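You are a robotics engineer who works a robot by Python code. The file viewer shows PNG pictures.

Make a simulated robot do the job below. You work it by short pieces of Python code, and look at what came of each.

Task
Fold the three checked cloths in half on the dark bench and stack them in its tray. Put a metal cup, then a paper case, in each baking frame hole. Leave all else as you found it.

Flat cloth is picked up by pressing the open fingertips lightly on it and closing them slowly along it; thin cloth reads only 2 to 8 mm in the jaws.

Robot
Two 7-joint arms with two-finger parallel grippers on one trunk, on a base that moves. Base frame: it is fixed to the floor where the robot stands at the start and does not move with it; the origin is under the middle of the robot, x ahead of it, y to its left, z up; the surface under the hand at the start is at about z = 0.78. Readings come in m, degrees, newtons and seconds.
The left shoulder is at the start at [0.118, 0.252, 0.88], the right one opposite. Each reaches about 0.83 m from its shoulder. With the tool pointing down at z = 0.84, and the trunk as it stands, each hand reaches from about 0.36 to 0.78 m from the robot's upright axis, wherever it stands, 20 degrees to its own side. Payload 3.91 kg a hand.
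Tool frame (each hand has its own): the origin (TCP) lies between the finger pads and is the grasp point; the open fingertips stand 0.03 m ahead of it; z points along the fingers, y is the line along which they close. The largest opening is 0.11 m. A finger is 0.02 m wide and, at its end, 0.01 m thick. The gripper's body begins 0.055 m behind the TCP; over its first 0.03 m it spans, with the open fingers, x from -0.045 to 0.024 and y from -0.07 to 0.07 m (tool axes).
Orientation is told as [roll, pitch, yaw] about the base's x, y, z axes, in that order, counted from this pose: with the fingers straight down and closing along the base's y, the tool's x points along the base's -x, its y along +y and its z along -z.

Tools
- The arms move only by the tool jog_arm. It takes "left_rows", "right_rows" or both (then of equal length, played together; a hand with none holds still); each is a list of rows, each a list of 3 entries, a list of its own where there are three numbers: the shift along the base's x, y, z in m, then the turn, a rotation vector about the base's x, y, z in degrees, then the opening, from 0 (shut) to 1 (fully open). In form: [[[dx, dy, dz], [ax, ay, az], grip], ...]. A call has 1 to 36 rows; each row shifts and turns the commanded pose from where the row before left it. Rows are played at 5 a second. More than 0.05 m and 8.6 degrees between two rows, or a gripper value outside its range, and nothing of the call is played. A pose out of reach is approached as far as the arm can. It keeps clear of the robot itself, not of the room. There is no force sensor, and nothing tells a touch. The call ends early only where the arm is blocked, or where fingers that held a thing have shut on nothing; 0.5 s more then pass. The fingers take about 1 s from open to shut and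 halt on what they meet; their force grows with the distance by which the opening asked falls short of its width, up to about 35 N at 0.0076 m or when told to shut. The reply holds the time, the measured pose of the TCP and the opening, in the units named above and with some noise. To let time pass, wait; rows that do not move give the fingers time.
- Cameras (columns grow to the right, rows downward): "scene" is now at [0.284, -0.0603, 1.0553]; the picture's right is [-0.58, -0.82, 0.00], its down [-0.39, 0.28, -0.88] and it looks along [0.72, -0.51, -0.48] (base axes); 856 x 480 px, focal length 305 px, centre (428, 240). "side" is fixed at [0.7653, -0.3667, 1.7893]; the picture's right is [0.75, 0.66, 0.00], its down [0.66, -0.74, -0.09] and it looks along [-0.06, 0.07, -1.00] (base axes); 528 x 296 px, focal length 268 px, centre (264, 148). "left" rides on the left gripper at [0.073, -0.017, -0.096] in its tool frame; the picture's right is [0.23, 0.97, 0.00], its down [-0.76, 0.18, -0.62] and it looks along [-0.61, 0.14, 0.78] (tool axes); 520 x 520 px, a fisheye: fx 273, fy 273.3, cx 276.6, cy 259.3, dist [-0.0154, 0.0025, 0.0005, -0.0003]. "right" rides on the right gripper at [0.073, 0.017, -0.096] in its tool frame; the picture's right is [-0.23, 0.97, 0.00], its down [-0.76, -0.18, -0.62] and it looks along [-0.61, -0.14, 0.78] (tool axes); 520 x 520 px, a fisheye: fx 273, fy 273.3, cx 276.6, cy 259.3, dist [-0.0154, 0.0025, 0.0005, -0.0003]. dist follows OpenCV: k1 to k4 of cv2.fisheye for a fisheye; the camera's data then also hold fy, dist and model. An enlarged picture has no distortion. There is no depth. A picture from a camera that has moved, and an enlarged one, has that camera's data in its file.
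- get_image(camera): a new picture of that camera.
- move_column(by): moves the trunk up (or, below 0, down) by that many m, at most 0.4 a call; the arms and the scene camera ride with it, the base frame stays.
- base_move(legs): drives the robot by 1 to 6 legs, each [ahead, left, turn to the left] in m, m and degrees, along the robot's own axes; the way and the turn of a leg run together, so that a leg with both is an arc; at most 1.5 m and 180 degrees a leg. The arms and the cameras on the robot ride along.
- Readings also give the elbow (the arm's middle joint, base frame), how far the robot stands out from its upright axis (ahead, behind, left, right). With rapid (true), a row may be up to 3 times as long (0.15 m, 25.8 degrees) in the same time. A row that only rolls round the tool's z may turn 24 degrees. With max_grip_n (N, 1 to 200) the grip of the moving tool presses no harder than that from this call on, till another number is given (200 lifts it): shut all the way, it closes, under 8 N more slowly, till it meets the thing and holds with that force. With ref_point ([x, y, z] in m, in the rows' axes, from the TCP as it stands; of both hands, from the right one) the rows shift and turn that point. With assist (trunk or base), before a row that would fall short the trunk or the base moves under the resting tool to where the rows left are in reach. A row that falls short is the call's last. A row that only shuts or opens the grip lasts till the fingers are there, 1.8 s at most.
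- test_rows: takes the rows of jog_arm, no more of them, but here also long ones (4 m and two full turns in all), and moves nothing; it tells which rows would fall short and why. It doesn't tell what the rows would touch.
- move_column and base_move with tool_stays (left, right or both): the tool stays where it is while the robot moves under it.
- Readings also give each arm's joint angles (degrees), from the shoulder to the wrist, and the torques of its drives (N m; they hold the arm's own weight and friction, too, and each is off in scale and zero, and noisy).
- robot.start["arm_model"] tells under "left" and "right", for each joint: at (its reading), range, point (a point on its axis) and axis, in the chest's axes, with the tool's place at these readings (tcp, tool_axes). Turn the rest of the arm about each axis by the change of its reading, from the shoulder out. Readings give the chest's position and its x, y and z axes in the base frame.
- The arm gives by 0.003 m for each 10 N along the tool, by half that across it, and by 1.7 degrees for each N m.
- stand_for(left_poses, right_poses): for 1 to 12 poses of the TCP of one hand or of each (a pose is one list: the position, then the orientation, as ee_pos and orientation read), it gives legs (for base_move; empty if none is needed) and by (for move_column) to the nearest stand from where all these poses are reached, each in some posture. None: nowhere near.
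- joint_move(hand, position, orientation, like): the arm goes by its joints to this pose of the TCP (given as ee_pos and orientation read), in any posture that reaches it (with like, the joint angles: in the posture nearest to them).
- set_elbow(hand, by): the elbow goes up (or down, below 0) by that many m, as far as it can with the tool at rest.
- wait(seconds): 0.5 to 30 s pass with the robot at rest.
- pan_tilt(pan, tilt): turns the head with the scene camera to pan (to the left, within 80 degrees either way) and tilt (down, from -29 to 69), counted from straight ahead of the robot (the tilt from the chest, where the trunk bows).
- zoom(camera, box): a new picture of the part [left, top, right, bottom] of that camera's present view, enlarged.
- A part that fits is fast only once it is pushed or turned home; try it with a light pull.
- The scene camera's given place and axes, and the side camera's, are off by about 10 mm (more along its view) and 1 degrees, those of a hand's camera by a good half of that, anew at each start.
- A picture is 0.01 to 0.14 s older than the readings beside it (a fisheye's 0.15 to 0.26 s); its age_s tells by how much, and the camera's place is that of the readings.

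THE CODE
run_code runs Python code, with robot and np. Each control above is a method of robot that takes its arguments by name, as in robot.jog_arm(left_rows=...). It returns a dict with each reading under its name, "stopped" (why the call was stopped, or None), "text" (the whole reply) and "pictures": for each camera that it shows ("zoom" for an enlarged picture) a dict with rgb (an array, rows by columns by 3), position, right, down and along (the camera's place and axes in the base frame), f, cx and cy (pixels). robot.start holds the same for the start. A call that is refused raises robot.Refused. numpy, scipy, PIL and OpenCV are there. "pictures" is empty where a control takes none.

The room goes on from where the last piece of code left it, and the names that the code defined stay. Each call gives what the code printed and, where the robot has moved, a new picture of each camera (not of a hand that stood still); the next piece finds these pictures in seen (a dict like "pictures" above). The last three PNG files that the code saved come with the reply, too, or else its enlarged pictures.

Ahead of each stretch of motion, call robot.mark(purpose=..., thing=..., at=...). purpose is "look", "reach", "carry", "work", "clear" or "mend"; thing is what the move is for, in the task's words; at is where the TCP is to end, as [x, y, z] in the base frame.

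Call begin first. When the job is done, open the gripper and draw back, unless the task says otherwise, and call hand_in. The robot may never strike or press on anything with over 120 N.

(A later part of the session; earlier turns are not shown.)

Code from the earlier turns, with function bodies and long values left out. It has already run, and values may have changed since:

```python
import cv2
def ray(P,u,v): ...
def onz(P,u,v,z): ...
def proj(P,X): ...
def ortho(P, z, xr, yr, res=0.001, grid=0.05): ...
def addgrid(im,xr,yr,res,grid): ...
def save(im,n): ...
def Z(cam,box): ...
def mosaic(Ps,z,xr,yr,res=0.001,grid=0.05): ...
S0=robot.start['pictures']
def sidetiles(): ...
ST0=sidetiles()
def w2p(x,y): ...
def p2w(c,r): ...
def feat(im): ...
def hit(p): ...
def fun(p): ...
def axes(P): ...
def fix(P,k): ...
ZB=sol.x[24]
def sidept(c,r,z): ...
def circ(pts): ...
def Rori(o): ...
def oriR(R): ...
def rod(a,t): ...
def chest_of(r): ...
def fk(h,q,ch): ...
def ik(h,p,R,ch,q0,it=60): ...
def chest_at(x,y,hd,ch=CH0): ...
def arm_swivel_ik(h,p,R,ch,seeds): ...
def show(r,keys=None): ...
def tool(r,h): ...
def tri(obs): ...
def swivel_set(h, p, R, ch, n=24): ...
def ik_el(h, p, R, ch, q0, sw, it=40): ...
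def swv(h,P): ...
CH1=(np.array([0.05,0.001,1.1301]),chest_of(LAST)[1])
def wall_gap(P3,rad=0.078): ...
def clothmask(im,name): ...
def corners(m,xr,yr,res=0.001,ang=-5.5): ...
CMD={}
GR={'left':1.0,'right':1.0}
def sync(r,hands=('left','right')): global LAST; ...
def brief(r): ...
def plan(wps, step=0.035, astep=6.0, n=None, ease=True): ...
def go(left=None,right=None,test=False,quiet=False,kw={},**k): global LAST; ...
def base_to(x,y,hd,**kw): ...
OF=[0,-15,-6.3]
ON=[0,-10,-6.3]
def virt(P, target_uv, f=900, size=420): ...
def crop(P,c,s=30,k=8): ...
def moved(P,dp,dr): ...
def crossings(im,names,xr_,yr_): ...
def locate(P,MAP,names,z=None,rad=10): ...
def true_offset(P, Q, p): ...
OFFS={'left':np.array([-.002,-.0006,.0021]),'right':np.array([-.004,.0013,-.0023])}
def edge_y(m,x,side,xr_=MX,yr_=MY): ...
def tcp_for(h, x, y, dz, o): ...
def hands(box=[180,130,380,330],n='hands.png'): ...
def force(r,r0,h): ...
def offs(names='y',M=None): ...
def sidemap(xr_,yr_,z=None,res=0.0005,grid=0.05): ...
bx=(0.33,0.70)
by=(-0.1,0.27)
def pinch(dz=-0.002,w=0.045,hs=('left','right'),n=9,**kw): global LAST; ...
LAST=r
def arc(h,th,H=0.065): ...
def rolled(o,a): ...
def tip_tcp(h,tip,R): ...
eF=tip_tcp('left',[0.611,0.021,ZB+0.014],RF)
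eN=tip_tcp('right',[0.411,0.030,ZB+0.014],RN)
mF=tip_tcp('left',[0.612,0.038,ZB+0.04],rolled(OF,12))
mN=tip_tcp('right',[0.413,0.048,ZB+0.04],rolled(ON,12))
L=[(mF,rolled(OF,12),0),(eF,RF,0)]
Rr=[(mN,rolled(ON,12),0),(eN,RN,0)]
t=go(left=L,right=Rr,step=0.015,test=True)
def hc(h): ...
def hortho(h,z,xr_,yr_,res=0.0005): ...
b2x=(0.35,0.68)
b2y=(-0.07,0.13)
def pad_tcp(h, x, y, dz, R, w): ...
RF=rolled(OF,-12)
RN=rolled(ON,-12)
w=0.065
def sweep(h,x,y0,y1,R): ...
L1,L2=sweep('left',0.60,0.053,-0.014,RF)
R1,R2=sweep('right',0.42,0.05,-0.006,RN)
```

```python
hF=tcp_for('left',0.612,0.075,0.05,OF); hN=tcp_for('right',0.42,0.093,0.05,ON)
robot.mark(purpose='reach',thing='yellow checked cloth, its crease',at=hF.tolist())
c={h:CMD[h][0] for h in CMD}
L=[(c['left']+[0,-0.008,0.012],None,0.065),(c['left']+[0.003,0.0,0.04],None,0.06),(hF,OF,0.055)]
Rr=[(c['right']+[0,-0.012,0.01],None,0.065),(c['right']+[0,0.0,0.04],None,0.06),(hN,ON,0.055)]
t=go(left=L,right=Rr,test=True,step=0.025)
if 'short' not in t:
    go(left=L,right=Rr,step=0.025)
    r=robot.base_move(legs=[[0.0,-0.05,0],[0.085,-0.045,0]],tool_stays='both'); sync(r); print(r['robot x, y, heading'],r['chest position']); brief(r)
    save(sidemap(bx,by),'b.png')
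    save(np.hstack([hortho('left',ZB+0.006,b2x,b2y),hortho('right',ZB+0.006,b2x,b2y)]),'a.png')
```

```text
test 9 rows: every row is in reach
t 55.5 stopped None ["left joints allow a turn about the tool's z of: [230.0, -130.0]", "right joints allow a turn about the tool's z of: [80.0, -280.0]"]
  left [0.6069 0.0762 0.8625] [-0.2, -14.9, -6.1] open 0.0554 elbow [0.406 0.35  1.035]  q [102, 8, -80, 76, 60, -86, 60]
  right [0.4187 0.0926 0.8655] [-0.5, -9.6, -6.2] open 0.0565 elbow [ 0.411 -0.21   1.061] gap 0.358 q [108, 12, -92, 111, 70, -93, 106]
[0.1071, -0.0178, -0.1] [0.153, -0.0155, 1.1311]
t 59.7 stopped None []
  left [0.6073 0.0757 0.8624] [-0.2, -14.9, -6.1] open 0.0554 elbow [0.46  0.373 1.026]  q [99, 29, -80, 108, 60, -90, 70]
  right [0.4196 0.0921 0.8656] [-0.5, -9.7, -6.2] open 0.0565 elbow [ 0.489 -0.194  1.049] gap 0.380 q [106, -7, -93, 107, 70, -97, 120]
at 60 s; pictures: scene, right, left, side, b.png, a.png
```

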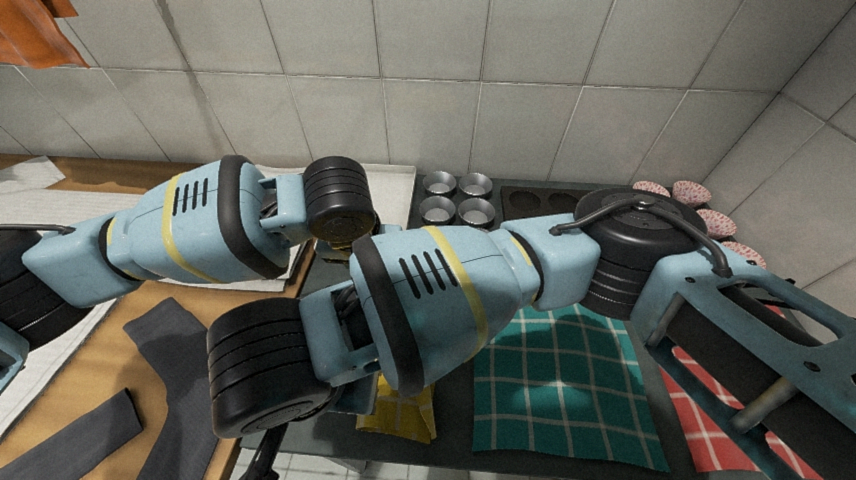

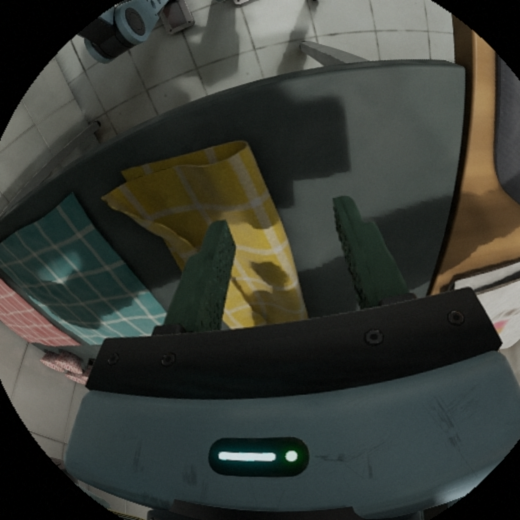

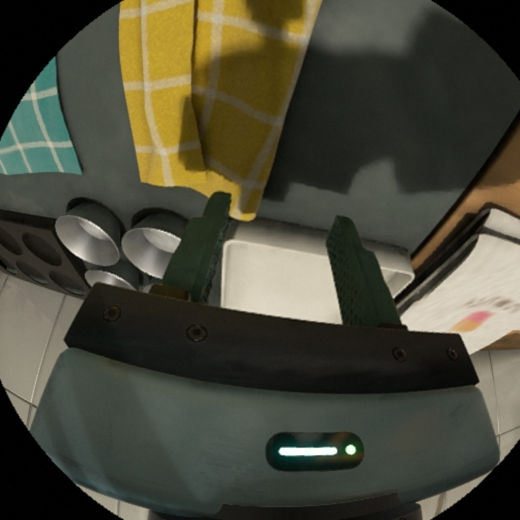

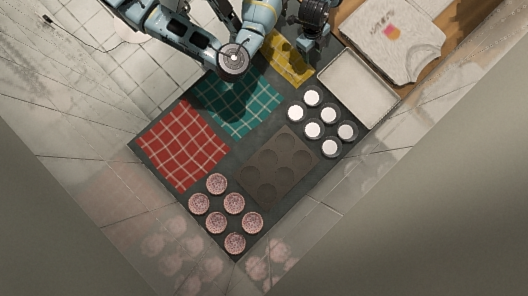

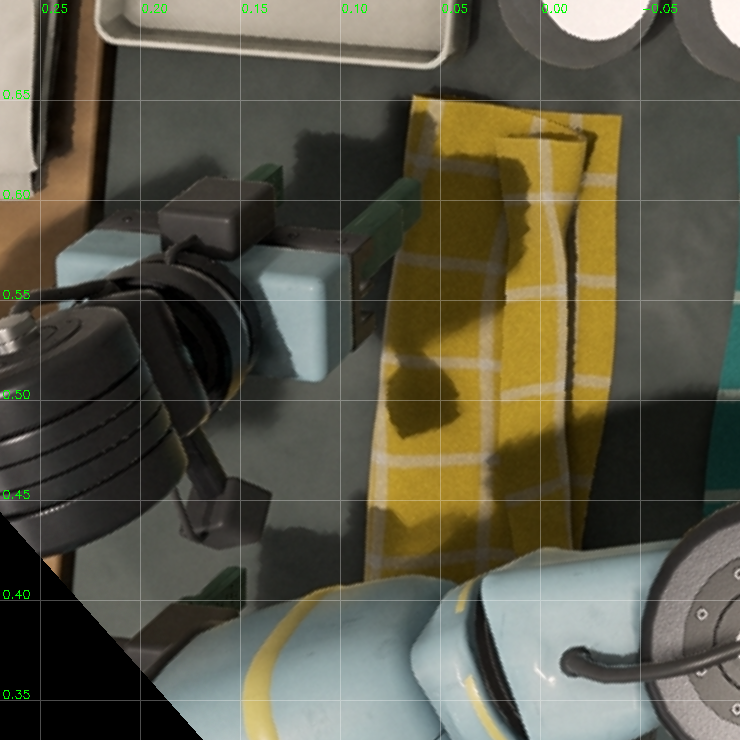

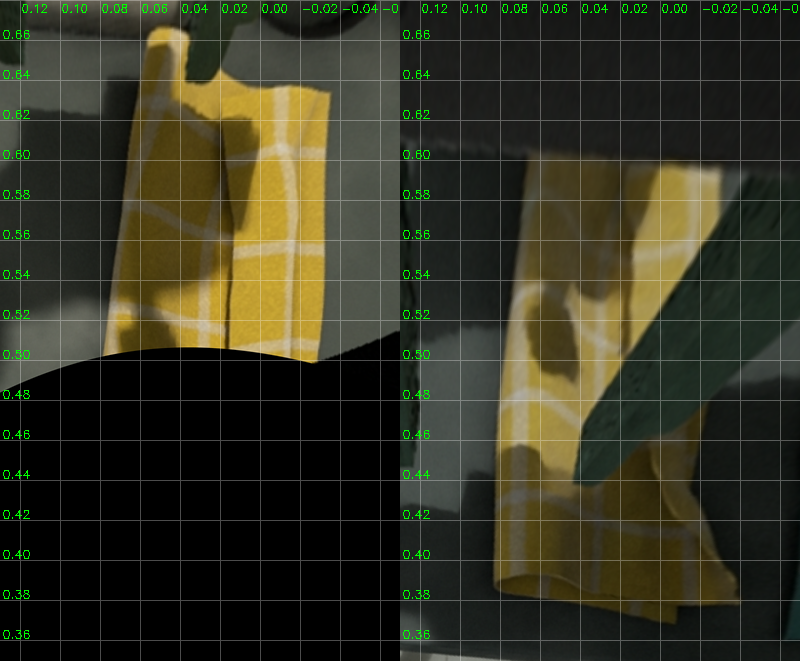

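```python
w=0.052
RF=rolled(OF,-2.5); RN=rolled(ON,-2.5)
def rpad_tcp(h,x,y,dz,R,w):
    # TCP that puts the right finger's pad edge at x,y with its lowest corner dz over the cloth
    p=np.array([x,y,ZB+dz])-0.03*R[:,2]+w/2*R[:,1]; p[2]+=0.0093*abs(R[2,0]); return p-OFFS[h]
cF=rpad_tcp('left',0.612,0.063-0.022,0.0023-0.003,RF,w); cN=rpad_tcp('right',0.414,0.082-0.022,0.0023-0.003,RN,w)
robot.mark(purpose='reach',thing='yellow checked cloth, its crease',at=cF.tolist())
r0=LAST
r=go(left=[(cF+[0,0,0.02],RF,w),(cF,RF,w)],right=[(cN+[0,0,0.02],RN,w),(cN,RN,w)],step=0.012)
def lag(r):
    for h in ('left','right'): print(h,'lag mm',((np.array(r[h+'_ee_pos'])-CMD[h][0])*1000).round(1),'F',force(r,r0,h).round(1))
lag(r); hands([150,100,410,360])
```

```text
t 61.2 stopped None ["left joints allow a turn about the tool's z of: [260.0, -140.0]", "right joints allow a turn about the tool's z of: [60.0, -260.0]"]
  left [0.6097 0.0693 0.8108] [-2.4, -15.1, -6.3] open 0.0525 elbow [0.45  0.371 0.998]  q [94, 29, -82, 105, 55, -83, 68]
  right [0.4162 0.0865 0.8146] [-2.6, -10.0, -6.3] open 0.0533 elbow [ 0.481 -0.194  1.023] gap 0.380 q [101, -8, -99, 104, 65, -95, 120]
left lag mm [ 0.1 -0.2  0.8] F [-0.2  0.5  2.8]
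right lag mm [0.2 0.1 0.4] F [1.  0.2 0.8]
at 61 s; pictures: scene, right, left, side, hands.png
```

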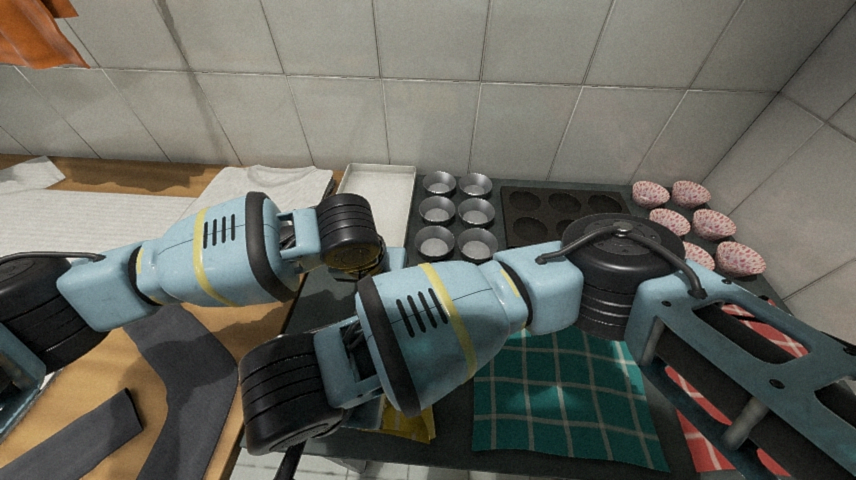

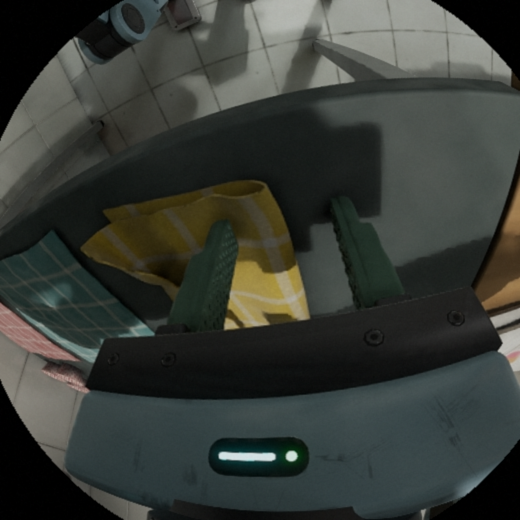

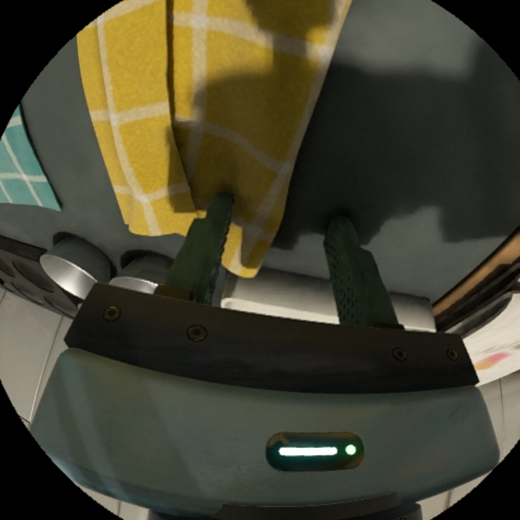

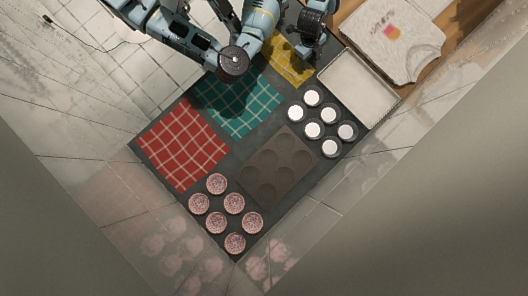

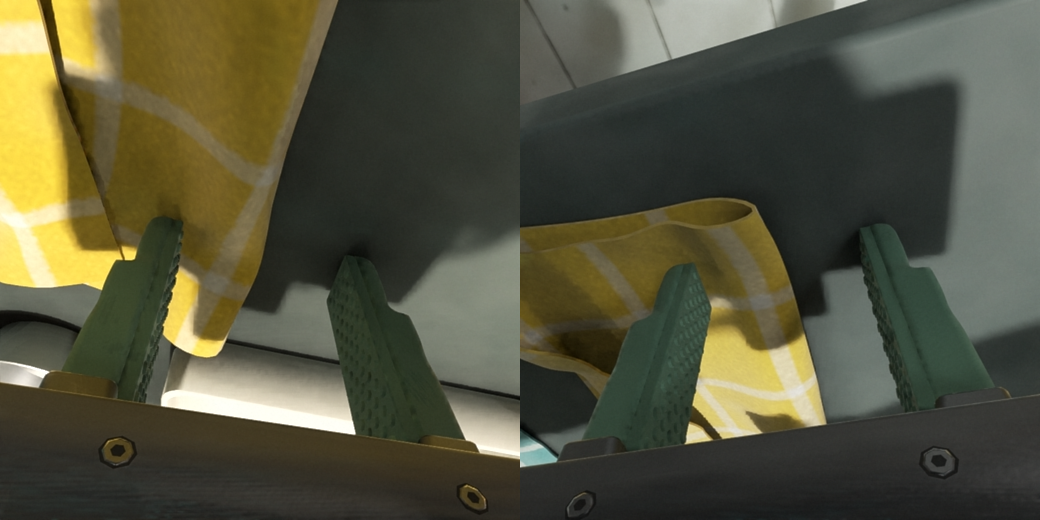

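```python
def pinch(dz,w,dy=0.0,n=8,ydir=None):
    # dz: {hand: first press}; dy: shift along the closing line while shutting
    global LAST
    ops=list(np.linspace(w,0.014,n))[1:]+[0.0]; rows={}
    for h,d in dz.items():
        e=CMD[h][1][:,1]*[1,1,0]; e/=np.linalg.norm(e); prev=w; rr=[[[0,0,d],[0,0,0],w/0.11]]; tot=np.array([0,0,d])
        for o in ops:
            s=e*dy*(prev-o)/w+[0,0,-0.0001]; prev=o; tot=tot+s; rr.append([s.tolist(),[0,0,0],o/0.11])
        rr.append([[0,0,0],[0,0,0],0.0]); rows[h+'_rows']=rr; CMD[h]=(CMD[h][0]+tot,CMD[h][1]); GR[h]=0
    r=robot.jog_arm(**rows); LAST=r; brief(r)
    if r['stopped']: sync(r,tuple(dz))
    return r
robot.mark(purpose='work',thing='yellow checked cloth: pinch its crease',at=cF.tolist())
r=pinch({'left':-0.001,'right':-0.002},w)
lag(r); hands([150,100,410,360]); save(sidemap(bx,by),'a.png')
```

```text
t 64.8 stopped None ["left joints allow a turn about the tool's z of: [260.0, -140.0]", "right joints allow a turn about the tool's z of: [60.0, -250.0]"]
  left [0.6091 0.0682 0.8108] [-2.5, -15.2, -6.4] open 0.0021 elbow [0.45  0.37  0.997]  q [93, 29, -82, 105, 55, -83, 68]
  right [0.4152 0.0872 0.815 ] [-2.7, -10.3, -6.1] open 0.0021 elbow [ 0.481 -0.192  1.023] gap 0.382 q [101, -8, -99, 104, 65, -95, 120]
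left lag mm [-0.5 -1.3  2.6] F [-1.  -0.2  5.5]
right lag mm [-0.8  0.8  3.6] F [ 1.1 -0.4  9.7]
at 65 s; pictures: scene, right, left, side, hands.png, a.png
```

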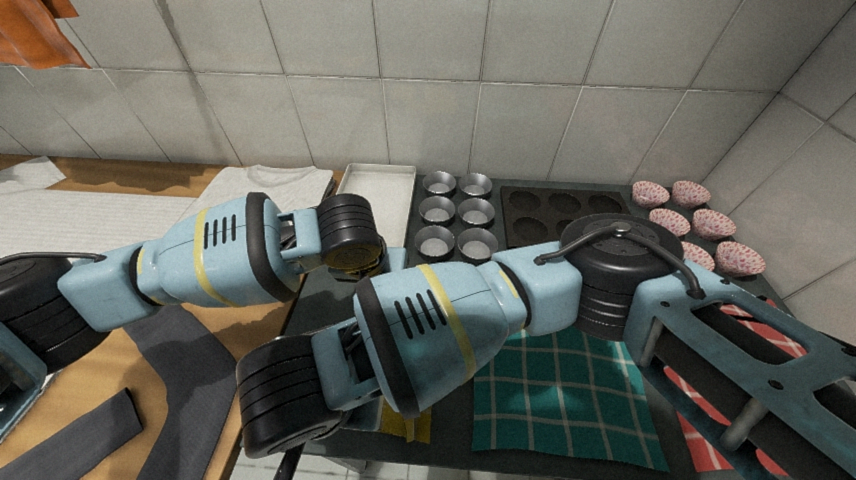

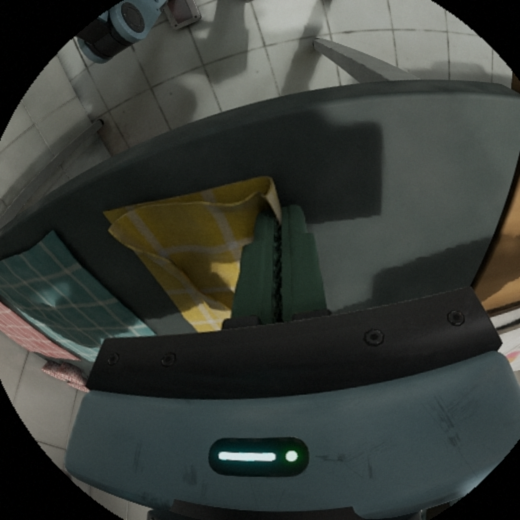

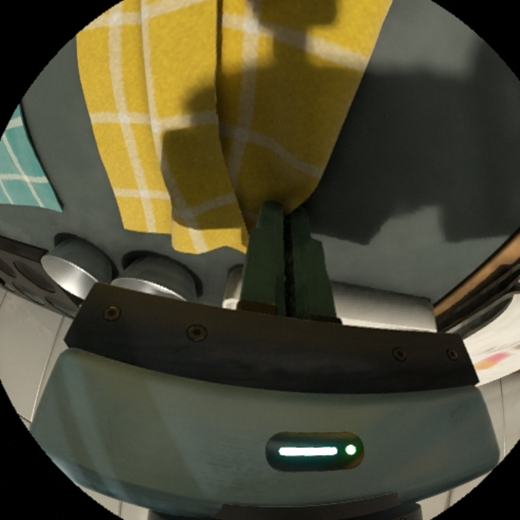

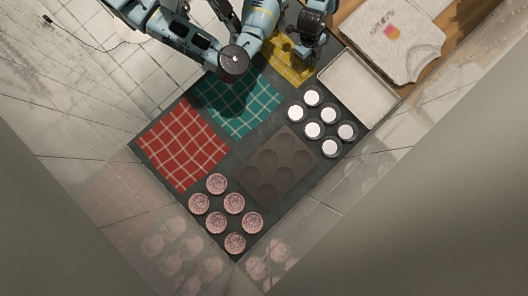

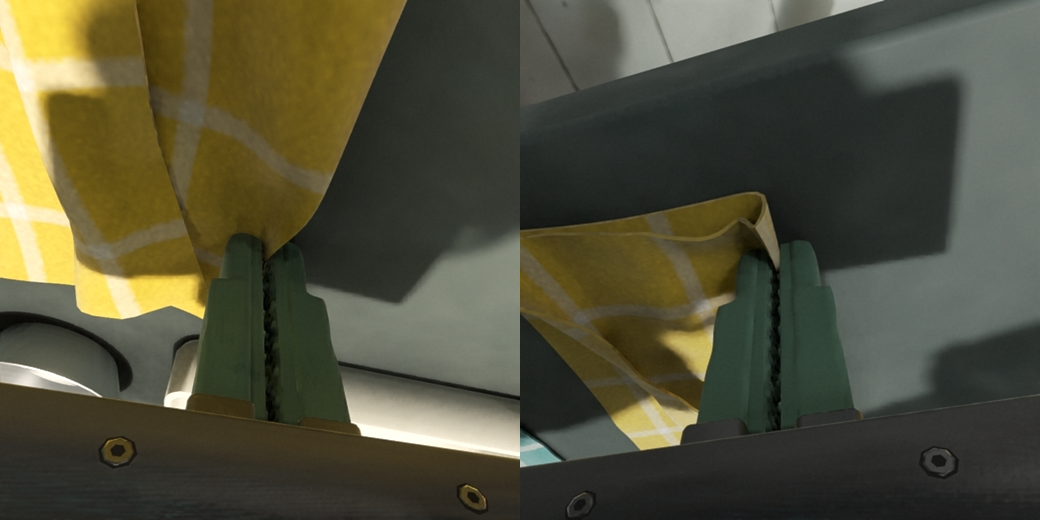

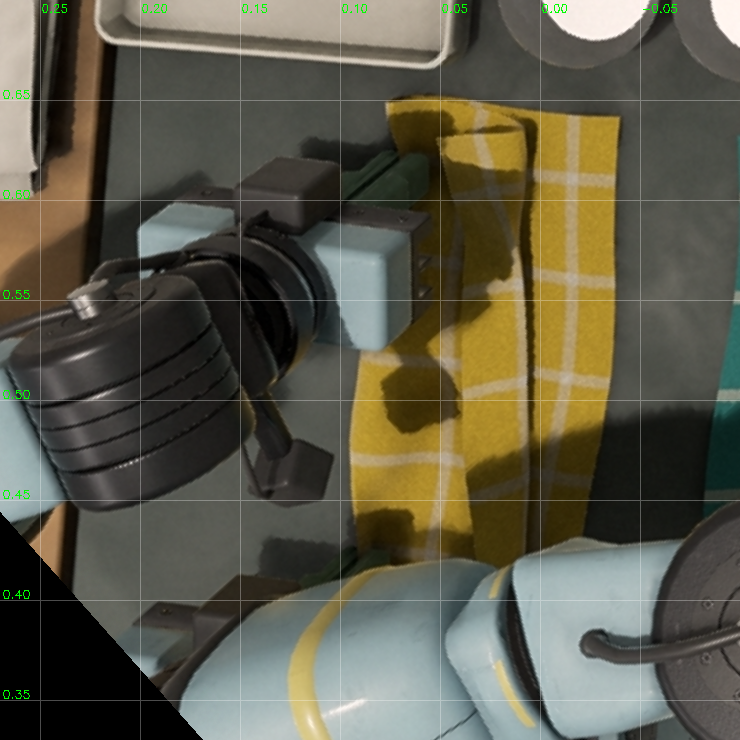

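```python
sync(LAST); c={h:CMD[h][0].copy() for h in CMD}
D=[np.array(d) for d in ([0,-0.006,0.03],[0,-0.02,0.085],[0.02,-0.015,0.135],[0.09,0.0,0.16])]
robot.mark(purpose='carry',thing='yellow checked cloth to the tray',at=[0.907,0.05,0.83])
L=[(c['left']+d,OF,0) for d in D]; Rr=[(c['right']+d,ON,0) for d in D]
t=go(left=L,right=Rr,test=True,step=0.022)
if 'short' not in t:
    r=go(left=L,right=Rr,step=0.022)
    hands([130,60,430,360],'a.png')
    if r['left_opening']>0.001 and r['right_opening']>0.001:
        r=robot.base_move(legs=[[0.11,-0.005,0]]); sync(r); print(r['robot x, y, heading'],r['chest position']); brief(r)
        hands([130,60,430,360],'b.png')
```

```text
test 13 rows: every row is in reach
t 68.1 stopped None ["left joints allow a turn about the tool's z of: [230.0, -130.0]", "right joints allow a turn about the tool's z of: [70.0, -200.0]"]
  left [0.6992 0.0692 0.9686] [0.2, -14.9, -6.3] open 0.0021 elbow [0.489 0.329 1.087]  q [111, 21, -74, 86, 69, -95, 55]
  right [0.5065 0.0864 0.9716] [0.0, -9.6, -6.4] open 0.0021 elbow [ 0.501 -0.216  1.125] gap 0.359 q [118, -4, -84, 97, 82, -99, 106]
[0.2045, -0.0173, 0.0] [0.2508, -0.0194, 1.1305]
t 73.9 stopped stopped in leg 1: the robot was blocked (the scanner: something stands in the base's way); the commanded pose is now the measured one ["stopped in leg 1: the robot was blocked (the scanner: something stands in the base's way); the commanded pose is now the measured one"]
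  left [0.7977 0.0655 0.9684] [0.2, -14.9, -6.3] open 0.0021 elbow [0.587 0.325 1.087]  q [111, 21, -74, 86, 69, -95, 55]
  right [0.6043 0.0826 0.9714] [0.0, -9.6, -6.4] open 0.0021 elbow [ 0.599 -0.22   1.125] gap 0.362 q [118, -4, -84, 97, 82, -99, 106]
at 74 s; pictures: scene, right, left, side, a.png, b.png
```

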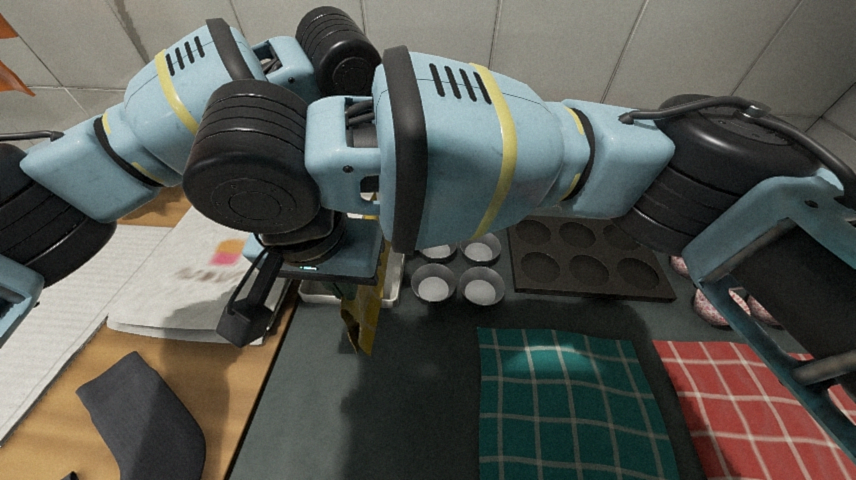

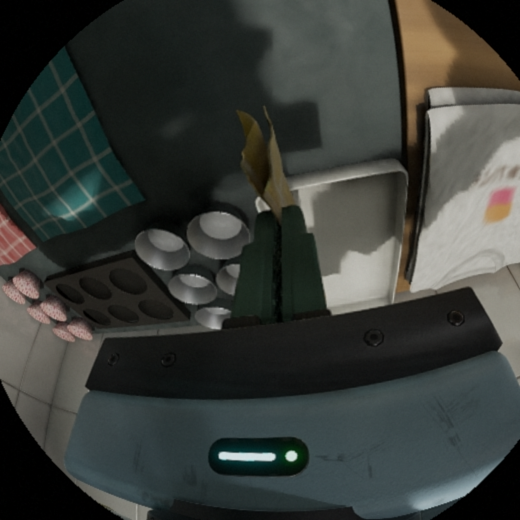

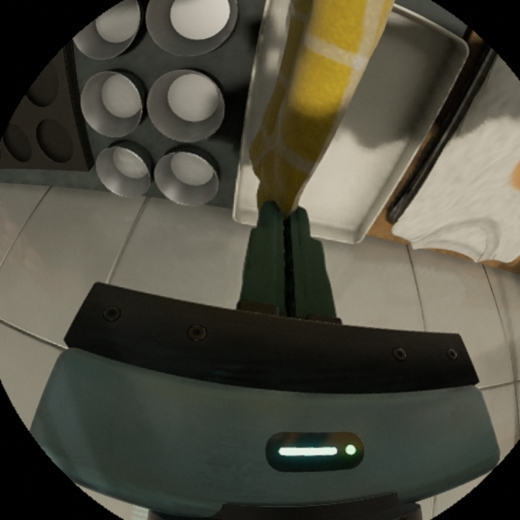

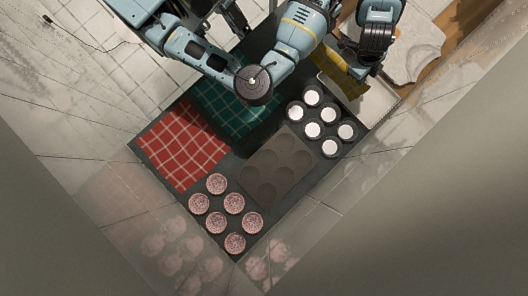

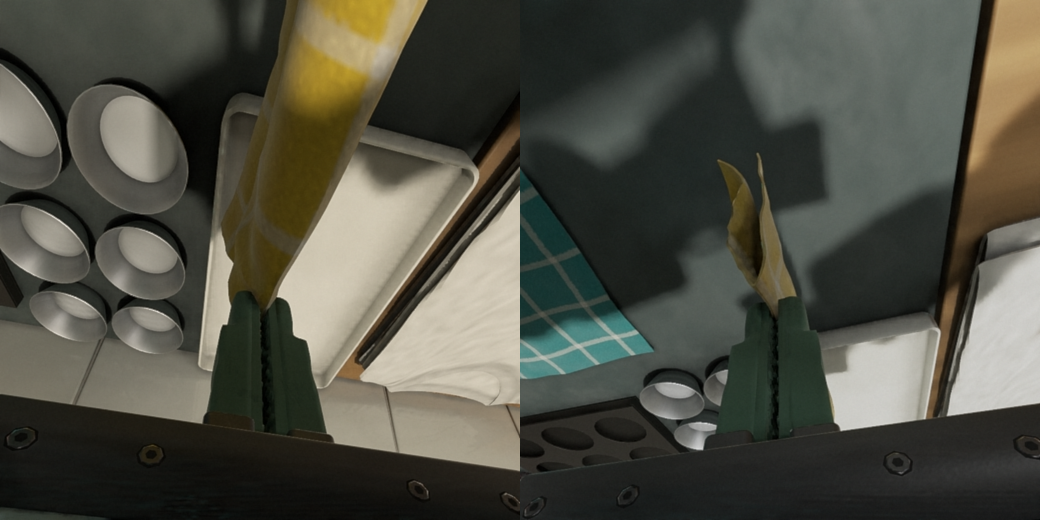

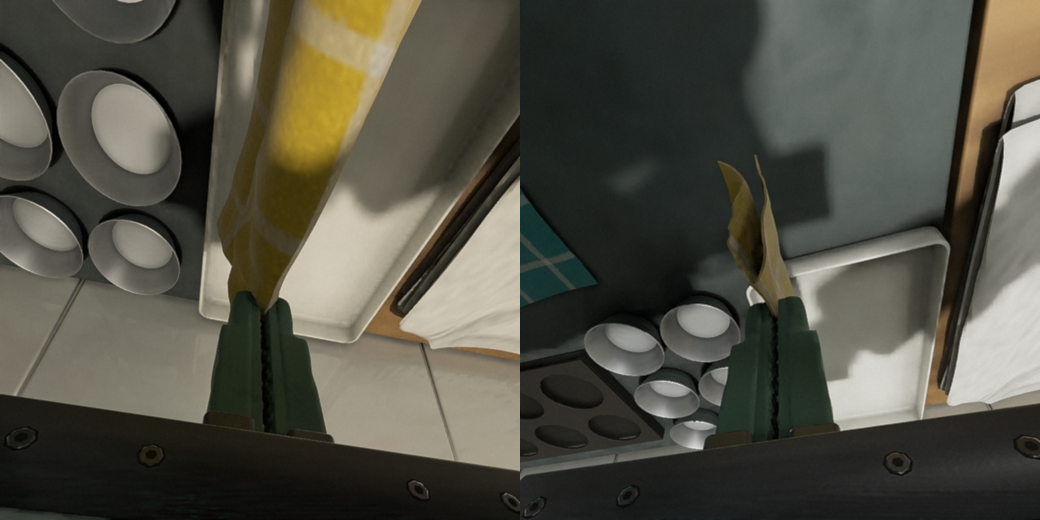

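```python
Pz=fix(Z('side',[300,25,420,115]),'side'); save(Pz['rgb'],'a.png')
Pz2=fix(Z('scene',[260,220,480,380]),'scene'); save(Pz2['rgb'],'b.png')
# hanging plane view
def planeview(P,o,u,v,nu,nv,res=0.0005):
    U,V=np.meshgrid(np.arange(nu)*res,np.arange(nv)*res); uv=np.nan_to_num(proj(P,o+U[...,None]*u+V[...,None]*v),nan=-9).astype(np.float32)
    im=cv2.remap(np.ascontiguousarray(P['rgb']),uv[...,0],uv[...,1],cv2.INTER_CUBIC)
    for k in range(0,nv,40): cv2.line(im,(0,k),(25,k),(0,255,0),1)
    return im
def hangview(n='c.png'):
    tp={h:tool(LAST,h)[0]+0.03*tool(LAST,h)[1][:,2]+OFFS[h] for h in ('left','right')}
    u=tp['left']-tp['right']; u[2]=0; u/=np.linalg.norm(u); o=tp['right']-0.06*u+[0,0,0.02]
    c=proj(S0['side'],np.array([o,o+0.34*u,o+[0,0,-.18],o+0.34*u+[0,0,-.18]])); lo=np.clip(c.min(0)-3,0,None); hi=c.max(0)+3
    P=fix(Z('side',[int(lo[0]),int(lo[1]),int(hi[0]),int(hi[1])]),'side'); save(planeview(P,o,u,np.array([0,0,-1.]),680,360),n); print(tp)
hangview()
```

```text
{'left': array([0.80337884, 0.0641576 , 0.94150889]), 'right': array([0.60527188, 0.08334231, 0.93952012])}
at 74 s; pictures: a.png, b.png, c.png
```

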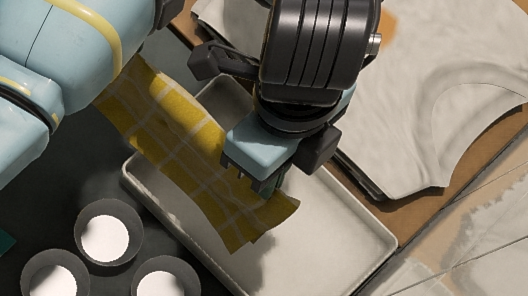

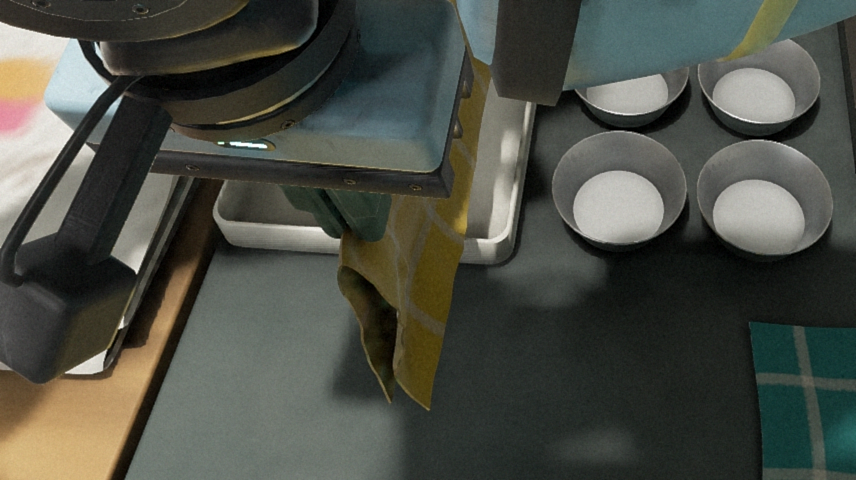

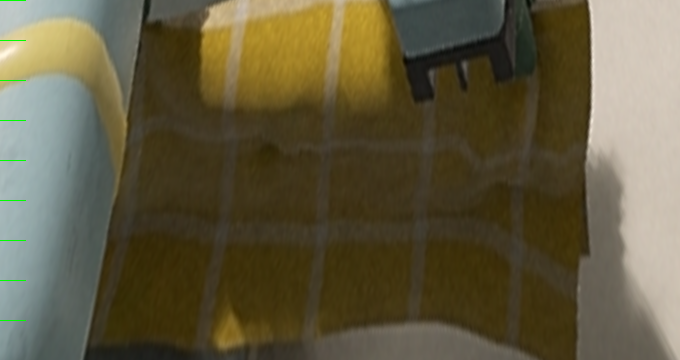

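```python
tx=(0.62,0.99); ty=(-0.2,0.26)
a=mosaic([fix(P,'side') for P in ST0],0.806,tx,ty,res=0.001)
save(np.hstack([a,hortho('left',0.806,tx,ty,0.001),hortho('right',0.806,tx,ty,0.001)]),'a.png')
TC=np.array([0.8175,0.110]); ta=np.radians(-4.7); TU=np.array([np.cos(ta),np.sin(ta),0]); TV=np.array([-np.sin(ta),np.cos(ta),0])
def traypt(s,d,z): return np.array([*TC,z])+s*TU+d*TV
def lay(h,s,o,rolls,zf=ZB,pts=((0.068,0.135),(0.064,0.108),(0.045,0.092),(0.01,0.06),(-0.025,0.028),(-0.045,0.013))):
    return [(tip_tcp(h,traypt(s,d,zf+hh),rolled(o,a)),rolled(o,a),0) for (d,hh),a in zip(pts,rolls)]
OF2=[0,-18,-4.7]; ON2=[0,-12,-4.7]
for ra in (15,22,28):
    L=lay('left',0.098,OF2,[0,0,0,3,5,5]); Rr=lay('right',-0.101,ON2,[ra,ra,ra,ra,20,20])
    go(left=L,right=Rr,test=True,step=0.02)
```

```text
test 21 rows: every row is in reach
test 21 rows: every row is in reach
test 21 rows: every row is in reach
at 74 s; pictures: scene, side, a.png
```

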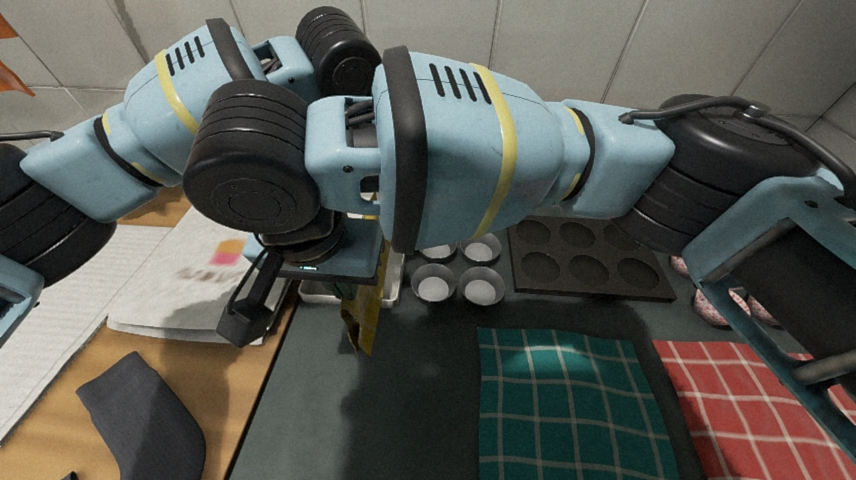

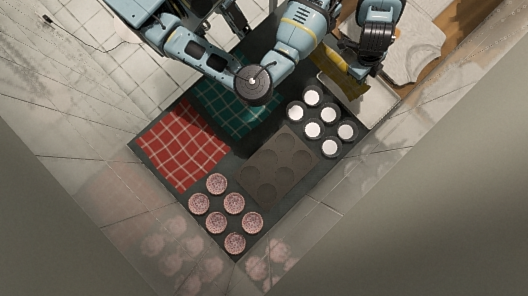

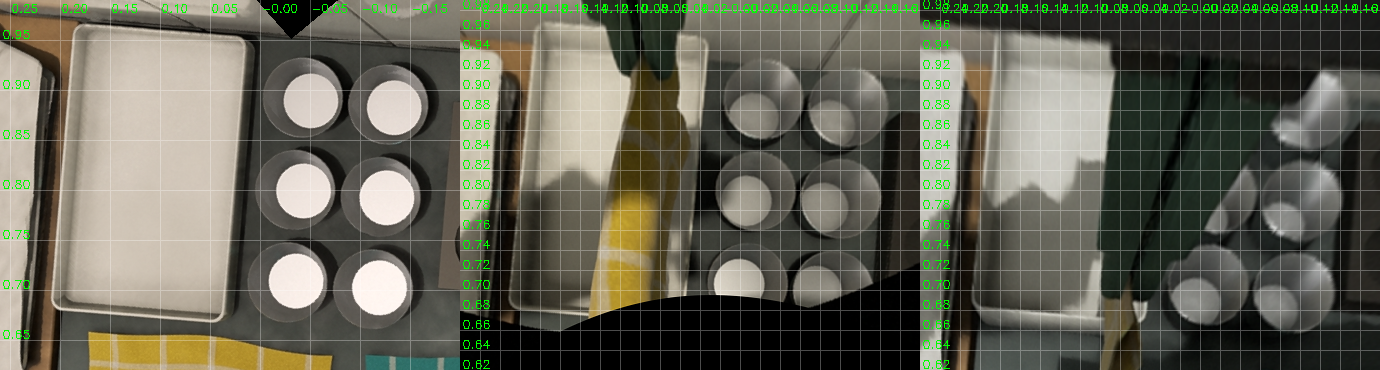

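```python
L=lay('left',0.098,OF2,[0,0,0,3,5,5]); Rr=lay('right',-0.101,ON2,[16]*6)
L=[(L[0][0]+[-0.02,-0.015,0.018],L[0][1],0)]+L; Rr=[(Rr[0][0]+[-0.02,-0.015,0.018],Rr[0][1],0)]+Rr
robot.mark(purpose='carry',thing='yellow checked cloth into the tray',at=L[-1][0].tolist())
t=go(left=L,right=Rr,test=True,step=0.018)
if 'short' not in t:
    go(left=L[:3],right=Rr[:3],step=0.022)
    hands([130,60,430,360],'a.png')
    go(left=L[3:],right=Rr[3:],step=0.016)
    hands([130,60,430,360],'b.png'); save(sidemap((0.64,0.99),(-0.02,0.24)),'c.png')
```

```text
test 24 rows: every row is in reach
t 76.6 stopped None ["left joints allow a turn about the tool's z of: [200.0, -140.0]", "right joints allow a turn about the tool's z of: [70.0, -200.0]"]
  left [0.9127 0.167  0.9175] [-0.1, -18.1, -4.5] open 0.0021 elbow [0.586 0.323 1.076]  q [108, 21, -74, 58, 66, -80, 31]
  right [0.7196 0.1728 0.9209] [15.8, -12.0, -4.9] open 0.0021 elbow [ 0.585 -0.17   1.085] gap 0.411 q [111, -12, -84, 66, 71, -76, 82]
t 79.9 stopped None ["left joints allow a turn about the tool's z of: [210.0, -140.0]", "right joints allow a turn about the tool's z of: [80.0, -200.0]"]
  left [0.9039 0.0559 0.8215] [5.0, -17.8, -4.6] open 0.0021 elbow [0.59  0.215 1.037]  q [102, 2, -79, 42, 57, -74, 38]
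  right [0.7108 0.0642 0.826 ] [15.9, -12.1, -4.6] open 0.0021 elbow [ 0.59  -0.282  1.029] gap 0.300 q [102, 7, -90, 87, 63, -70, 86]
at 80 s; pictures: scene, right, left, side, a.png, b.png, c.png
```

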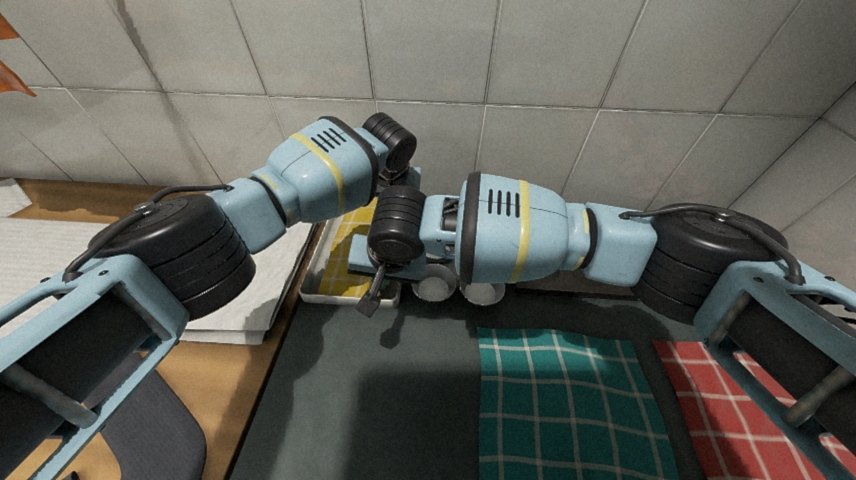

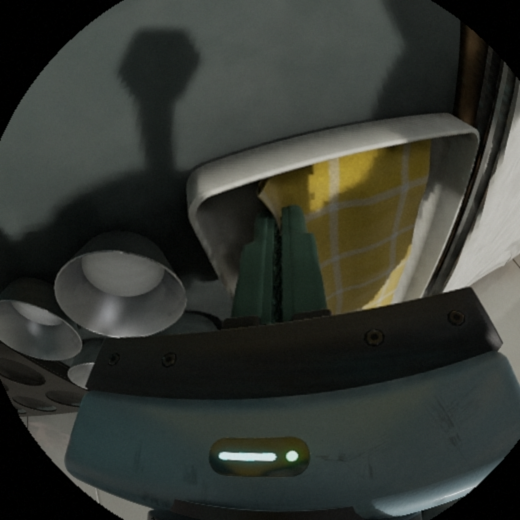

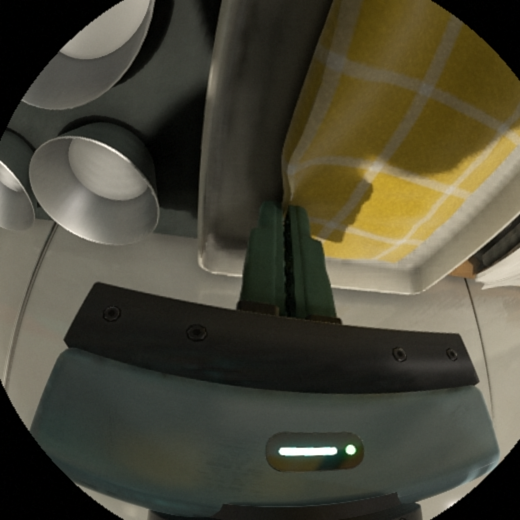

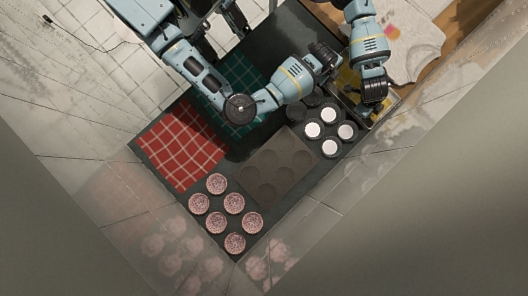

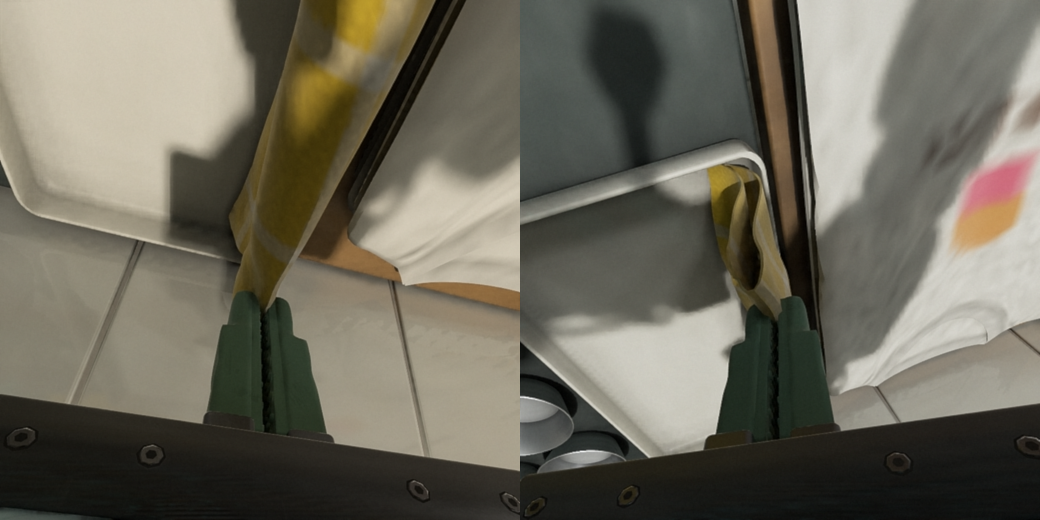

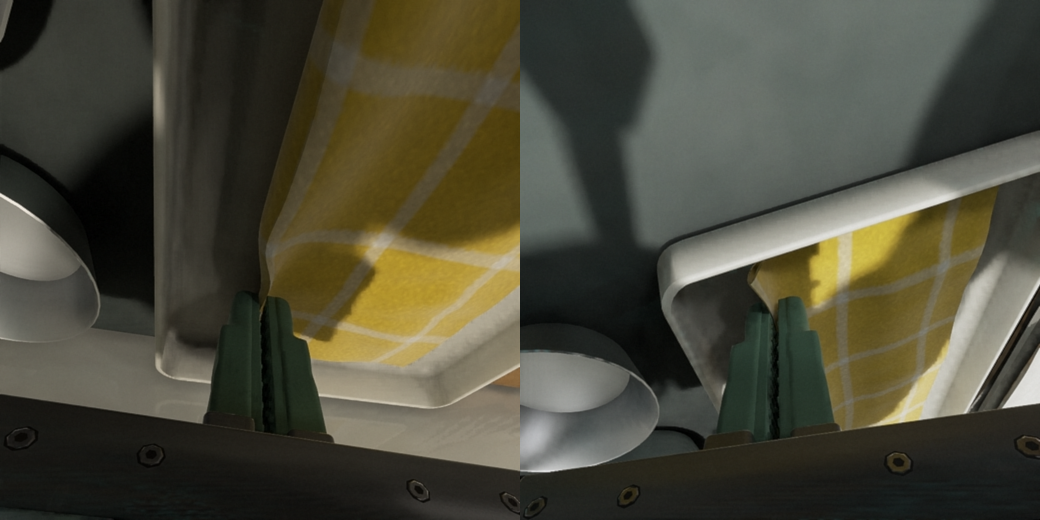

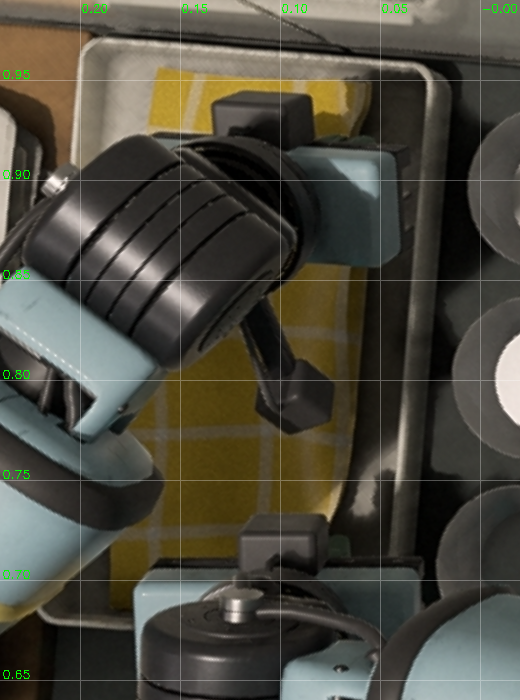

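```python
c={h:CMD[h][0].copy() for h in CMD}; Rc={h:CMD[h][1].copy() for h in CMD}
robot.mark(purpose='clear',thing='yellow checked cloth',at=(c['left']+[-0.08,-0.02,0.08]).tolist())
def out(h,o): return [(c[h]+[0,0,0.001],None,0.024),(c[h]-0.035*Rc[h][:,2],None,0.026),(c[h]+[-0.09,-0.03,0.085],o,0.045)]
rows,end=plan({'left':out('left',OF)[1:],'right':out('right',ON)[1:]},step=0.025)
def release_then(wps,w,**k):
    global LAST
    for h in wps: GR[h]=w/0.11
    rows,end=plan(wps,**k)
    for key in rows: rows[key]=[[[0,0,0],[0,0,0],w/0.11]]+rows[key]
    t=robot.test_rows(**rows)['text']
    if 'short' in t: print(t); return None
    r=robot.jog_arm(**rows); LAST=r
    for h,(p,R,g) in end.items():
        GR[h]=g; CMD[h]=(p,R) if np.linalg.norm(np.array(r[h+'_ee_pos'])-p)<0.01 else tool(r,h)
    brief(r); return r
release_then({'left':out('left',OF)[1:],'right':out('right',ON)[1:]},0.024,step=0.025)
save(sidemap((0.64,0.99),(-0.02,0.24)),'c.png')
def evalstand(st,poses):
    ch=chest_at(*st,ch=CH1); o=[]
    for h,p,ori in poses:
        q,e,P=ik_el(h,np.array(p),Rori(ori),ch,[95,10,-85,95,60,-85,80],80,it=25)
        o.append((h[0],round(e,3),int(q[1]),int(q[3]),int(q[5]),round(float(wall_gap(P[3])),3) if h=='right' else 0))
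    return o
poses=[('left',[0.58,-0.221,0.812],OF),('right',[0.384,-0.198,0.812],ON),('right',[0.384,-0.198,0.94],ON),('right',[0.395,-0.09,0.82],ON)]
for st in [(0.05,-0.08,0),(0.05,-0.12,0),(0.08,-0.03,-15),(0.05,-0.05,-15),(0.1,-0.02,-20),(0.08,0.0,-25),(0.05,-0.08,-10),(0.1,-0.06,-10),(0.12,-0.02,-15)]:
    print(st,evalstand(st,poses))
```

```text
t 82.2 stopped None ["left joints allow a turn about the tool's z of: [230.0, -140.0]", "right joints allow a turn about the tool's z of: [70.0, -270.0]"]
  left [0.8132 0.0256 0.9067] [0.0, -15.2, -6.3] open 0.0433 elbow [0.591 0.284 1.055]  q [105, 14, -76, 78, 63, -89, 54]
  right [0.6199 0.0341 0.9109] [-0.1, -10.2, -6.3] open 0.0439 elbow [ 0.602 -0.27   1.093] gap 0.313 q [113, 5, -89, 104, 75, -94, 104]
(0.05, -0.08, 0) [('l', np.float64(0.0), -12, 61, -79, 0), ('r', np.float64(0.0), 35, 135, -94, 0.064), ('r', np.float64(0.0), 34, 141, -103, 0.074), ('r', np.float64(0.0), 14, 121, -94, 0.182)]
(0.05, -0.12, 0) [('l', np.float64(0.0), -4, 71, -80, 0), ('r', np.float64(0.0), 27, 131, -94, 0.069), ('r', np.float64(0.0), 25, 136, -104, 0.08), ('r', np.float64(0.0), 7, 115, -94, 0.184)]
(0.08, -0.03, -15) [('l', np.float64(0.0), 1, 77, -85, 0), ('r', np.float64(0.0), 30, 132, -91, 0.06), ('r', np.float64(0.0), 28, 137, -101, 0.064), ('r', np.float64(0.0), 9, 121, -93, 0.171)]
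(0.05, -0.05, -15) [('l', np.float64(0.0), 4, 76, -83, 0), ('r', np.float64(0.0), 25, 126, -90, 0.061), ('r', np.float64(0.0), 24, 130, -100, 0.064), ('r', np.float64(0.0), 5, 113, -91, 0.169)]
(0.1, -0.02, -20) [('l', np.float64(0.0), 6, 84, -87, 0), ('r', np.float64(0.0), 28, 133, -91, 0.061), ('r', np.float64(0.0), 26, 138, -101, 0.064), ('r', np.float64(0.0), 6, 122, -93, 0.17)]
(0.08, 0.0, -25) [('l', np.float64(0.0), 9, 83, -87, 0), ('r', np.float64(0.0), 25, 126, -89, 0.07), ('r', np.float64(0.0), 24, 130, -99, 0.069), ('r', np.float64(0.0), 5, 117, -91, 0.169)]
(0.05, -0.08, -10) [('l', np.float64(0.0), 2, 76, -83, 0), ('r', np.float64(0.0), 25, 127, -92, 0.06), ('r', np.float64(0.0), 23, 132, -102, 0.066), ('r', np.float64(0.0), 5, 113, -92, 0.172)]
(0.1, -0.06, -10) [('l', np.float64(0.0), 0, 82, -85, 0), ('r', np.float64(0.0), 29, 137, -94, 0.064), ('r', np.float64(0.0), 26, 143, -103, 0.074), ('r', np.float64(0.0), 7, 124, -95, 0.183)]
(0.12, -0.02, -15) [('l', np.float64(0.0), 0, 82, -87, 0), ('r', np.float64(0.0), 33, 140, -93, 0.06), ('r', np.float64(0.007), 30, 143, -102, 0.071), ('r', np.float64(0.0), 10, 129, -95, 0.178)]
at 82 s; pictures: scene, right, left, side, c.png
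```

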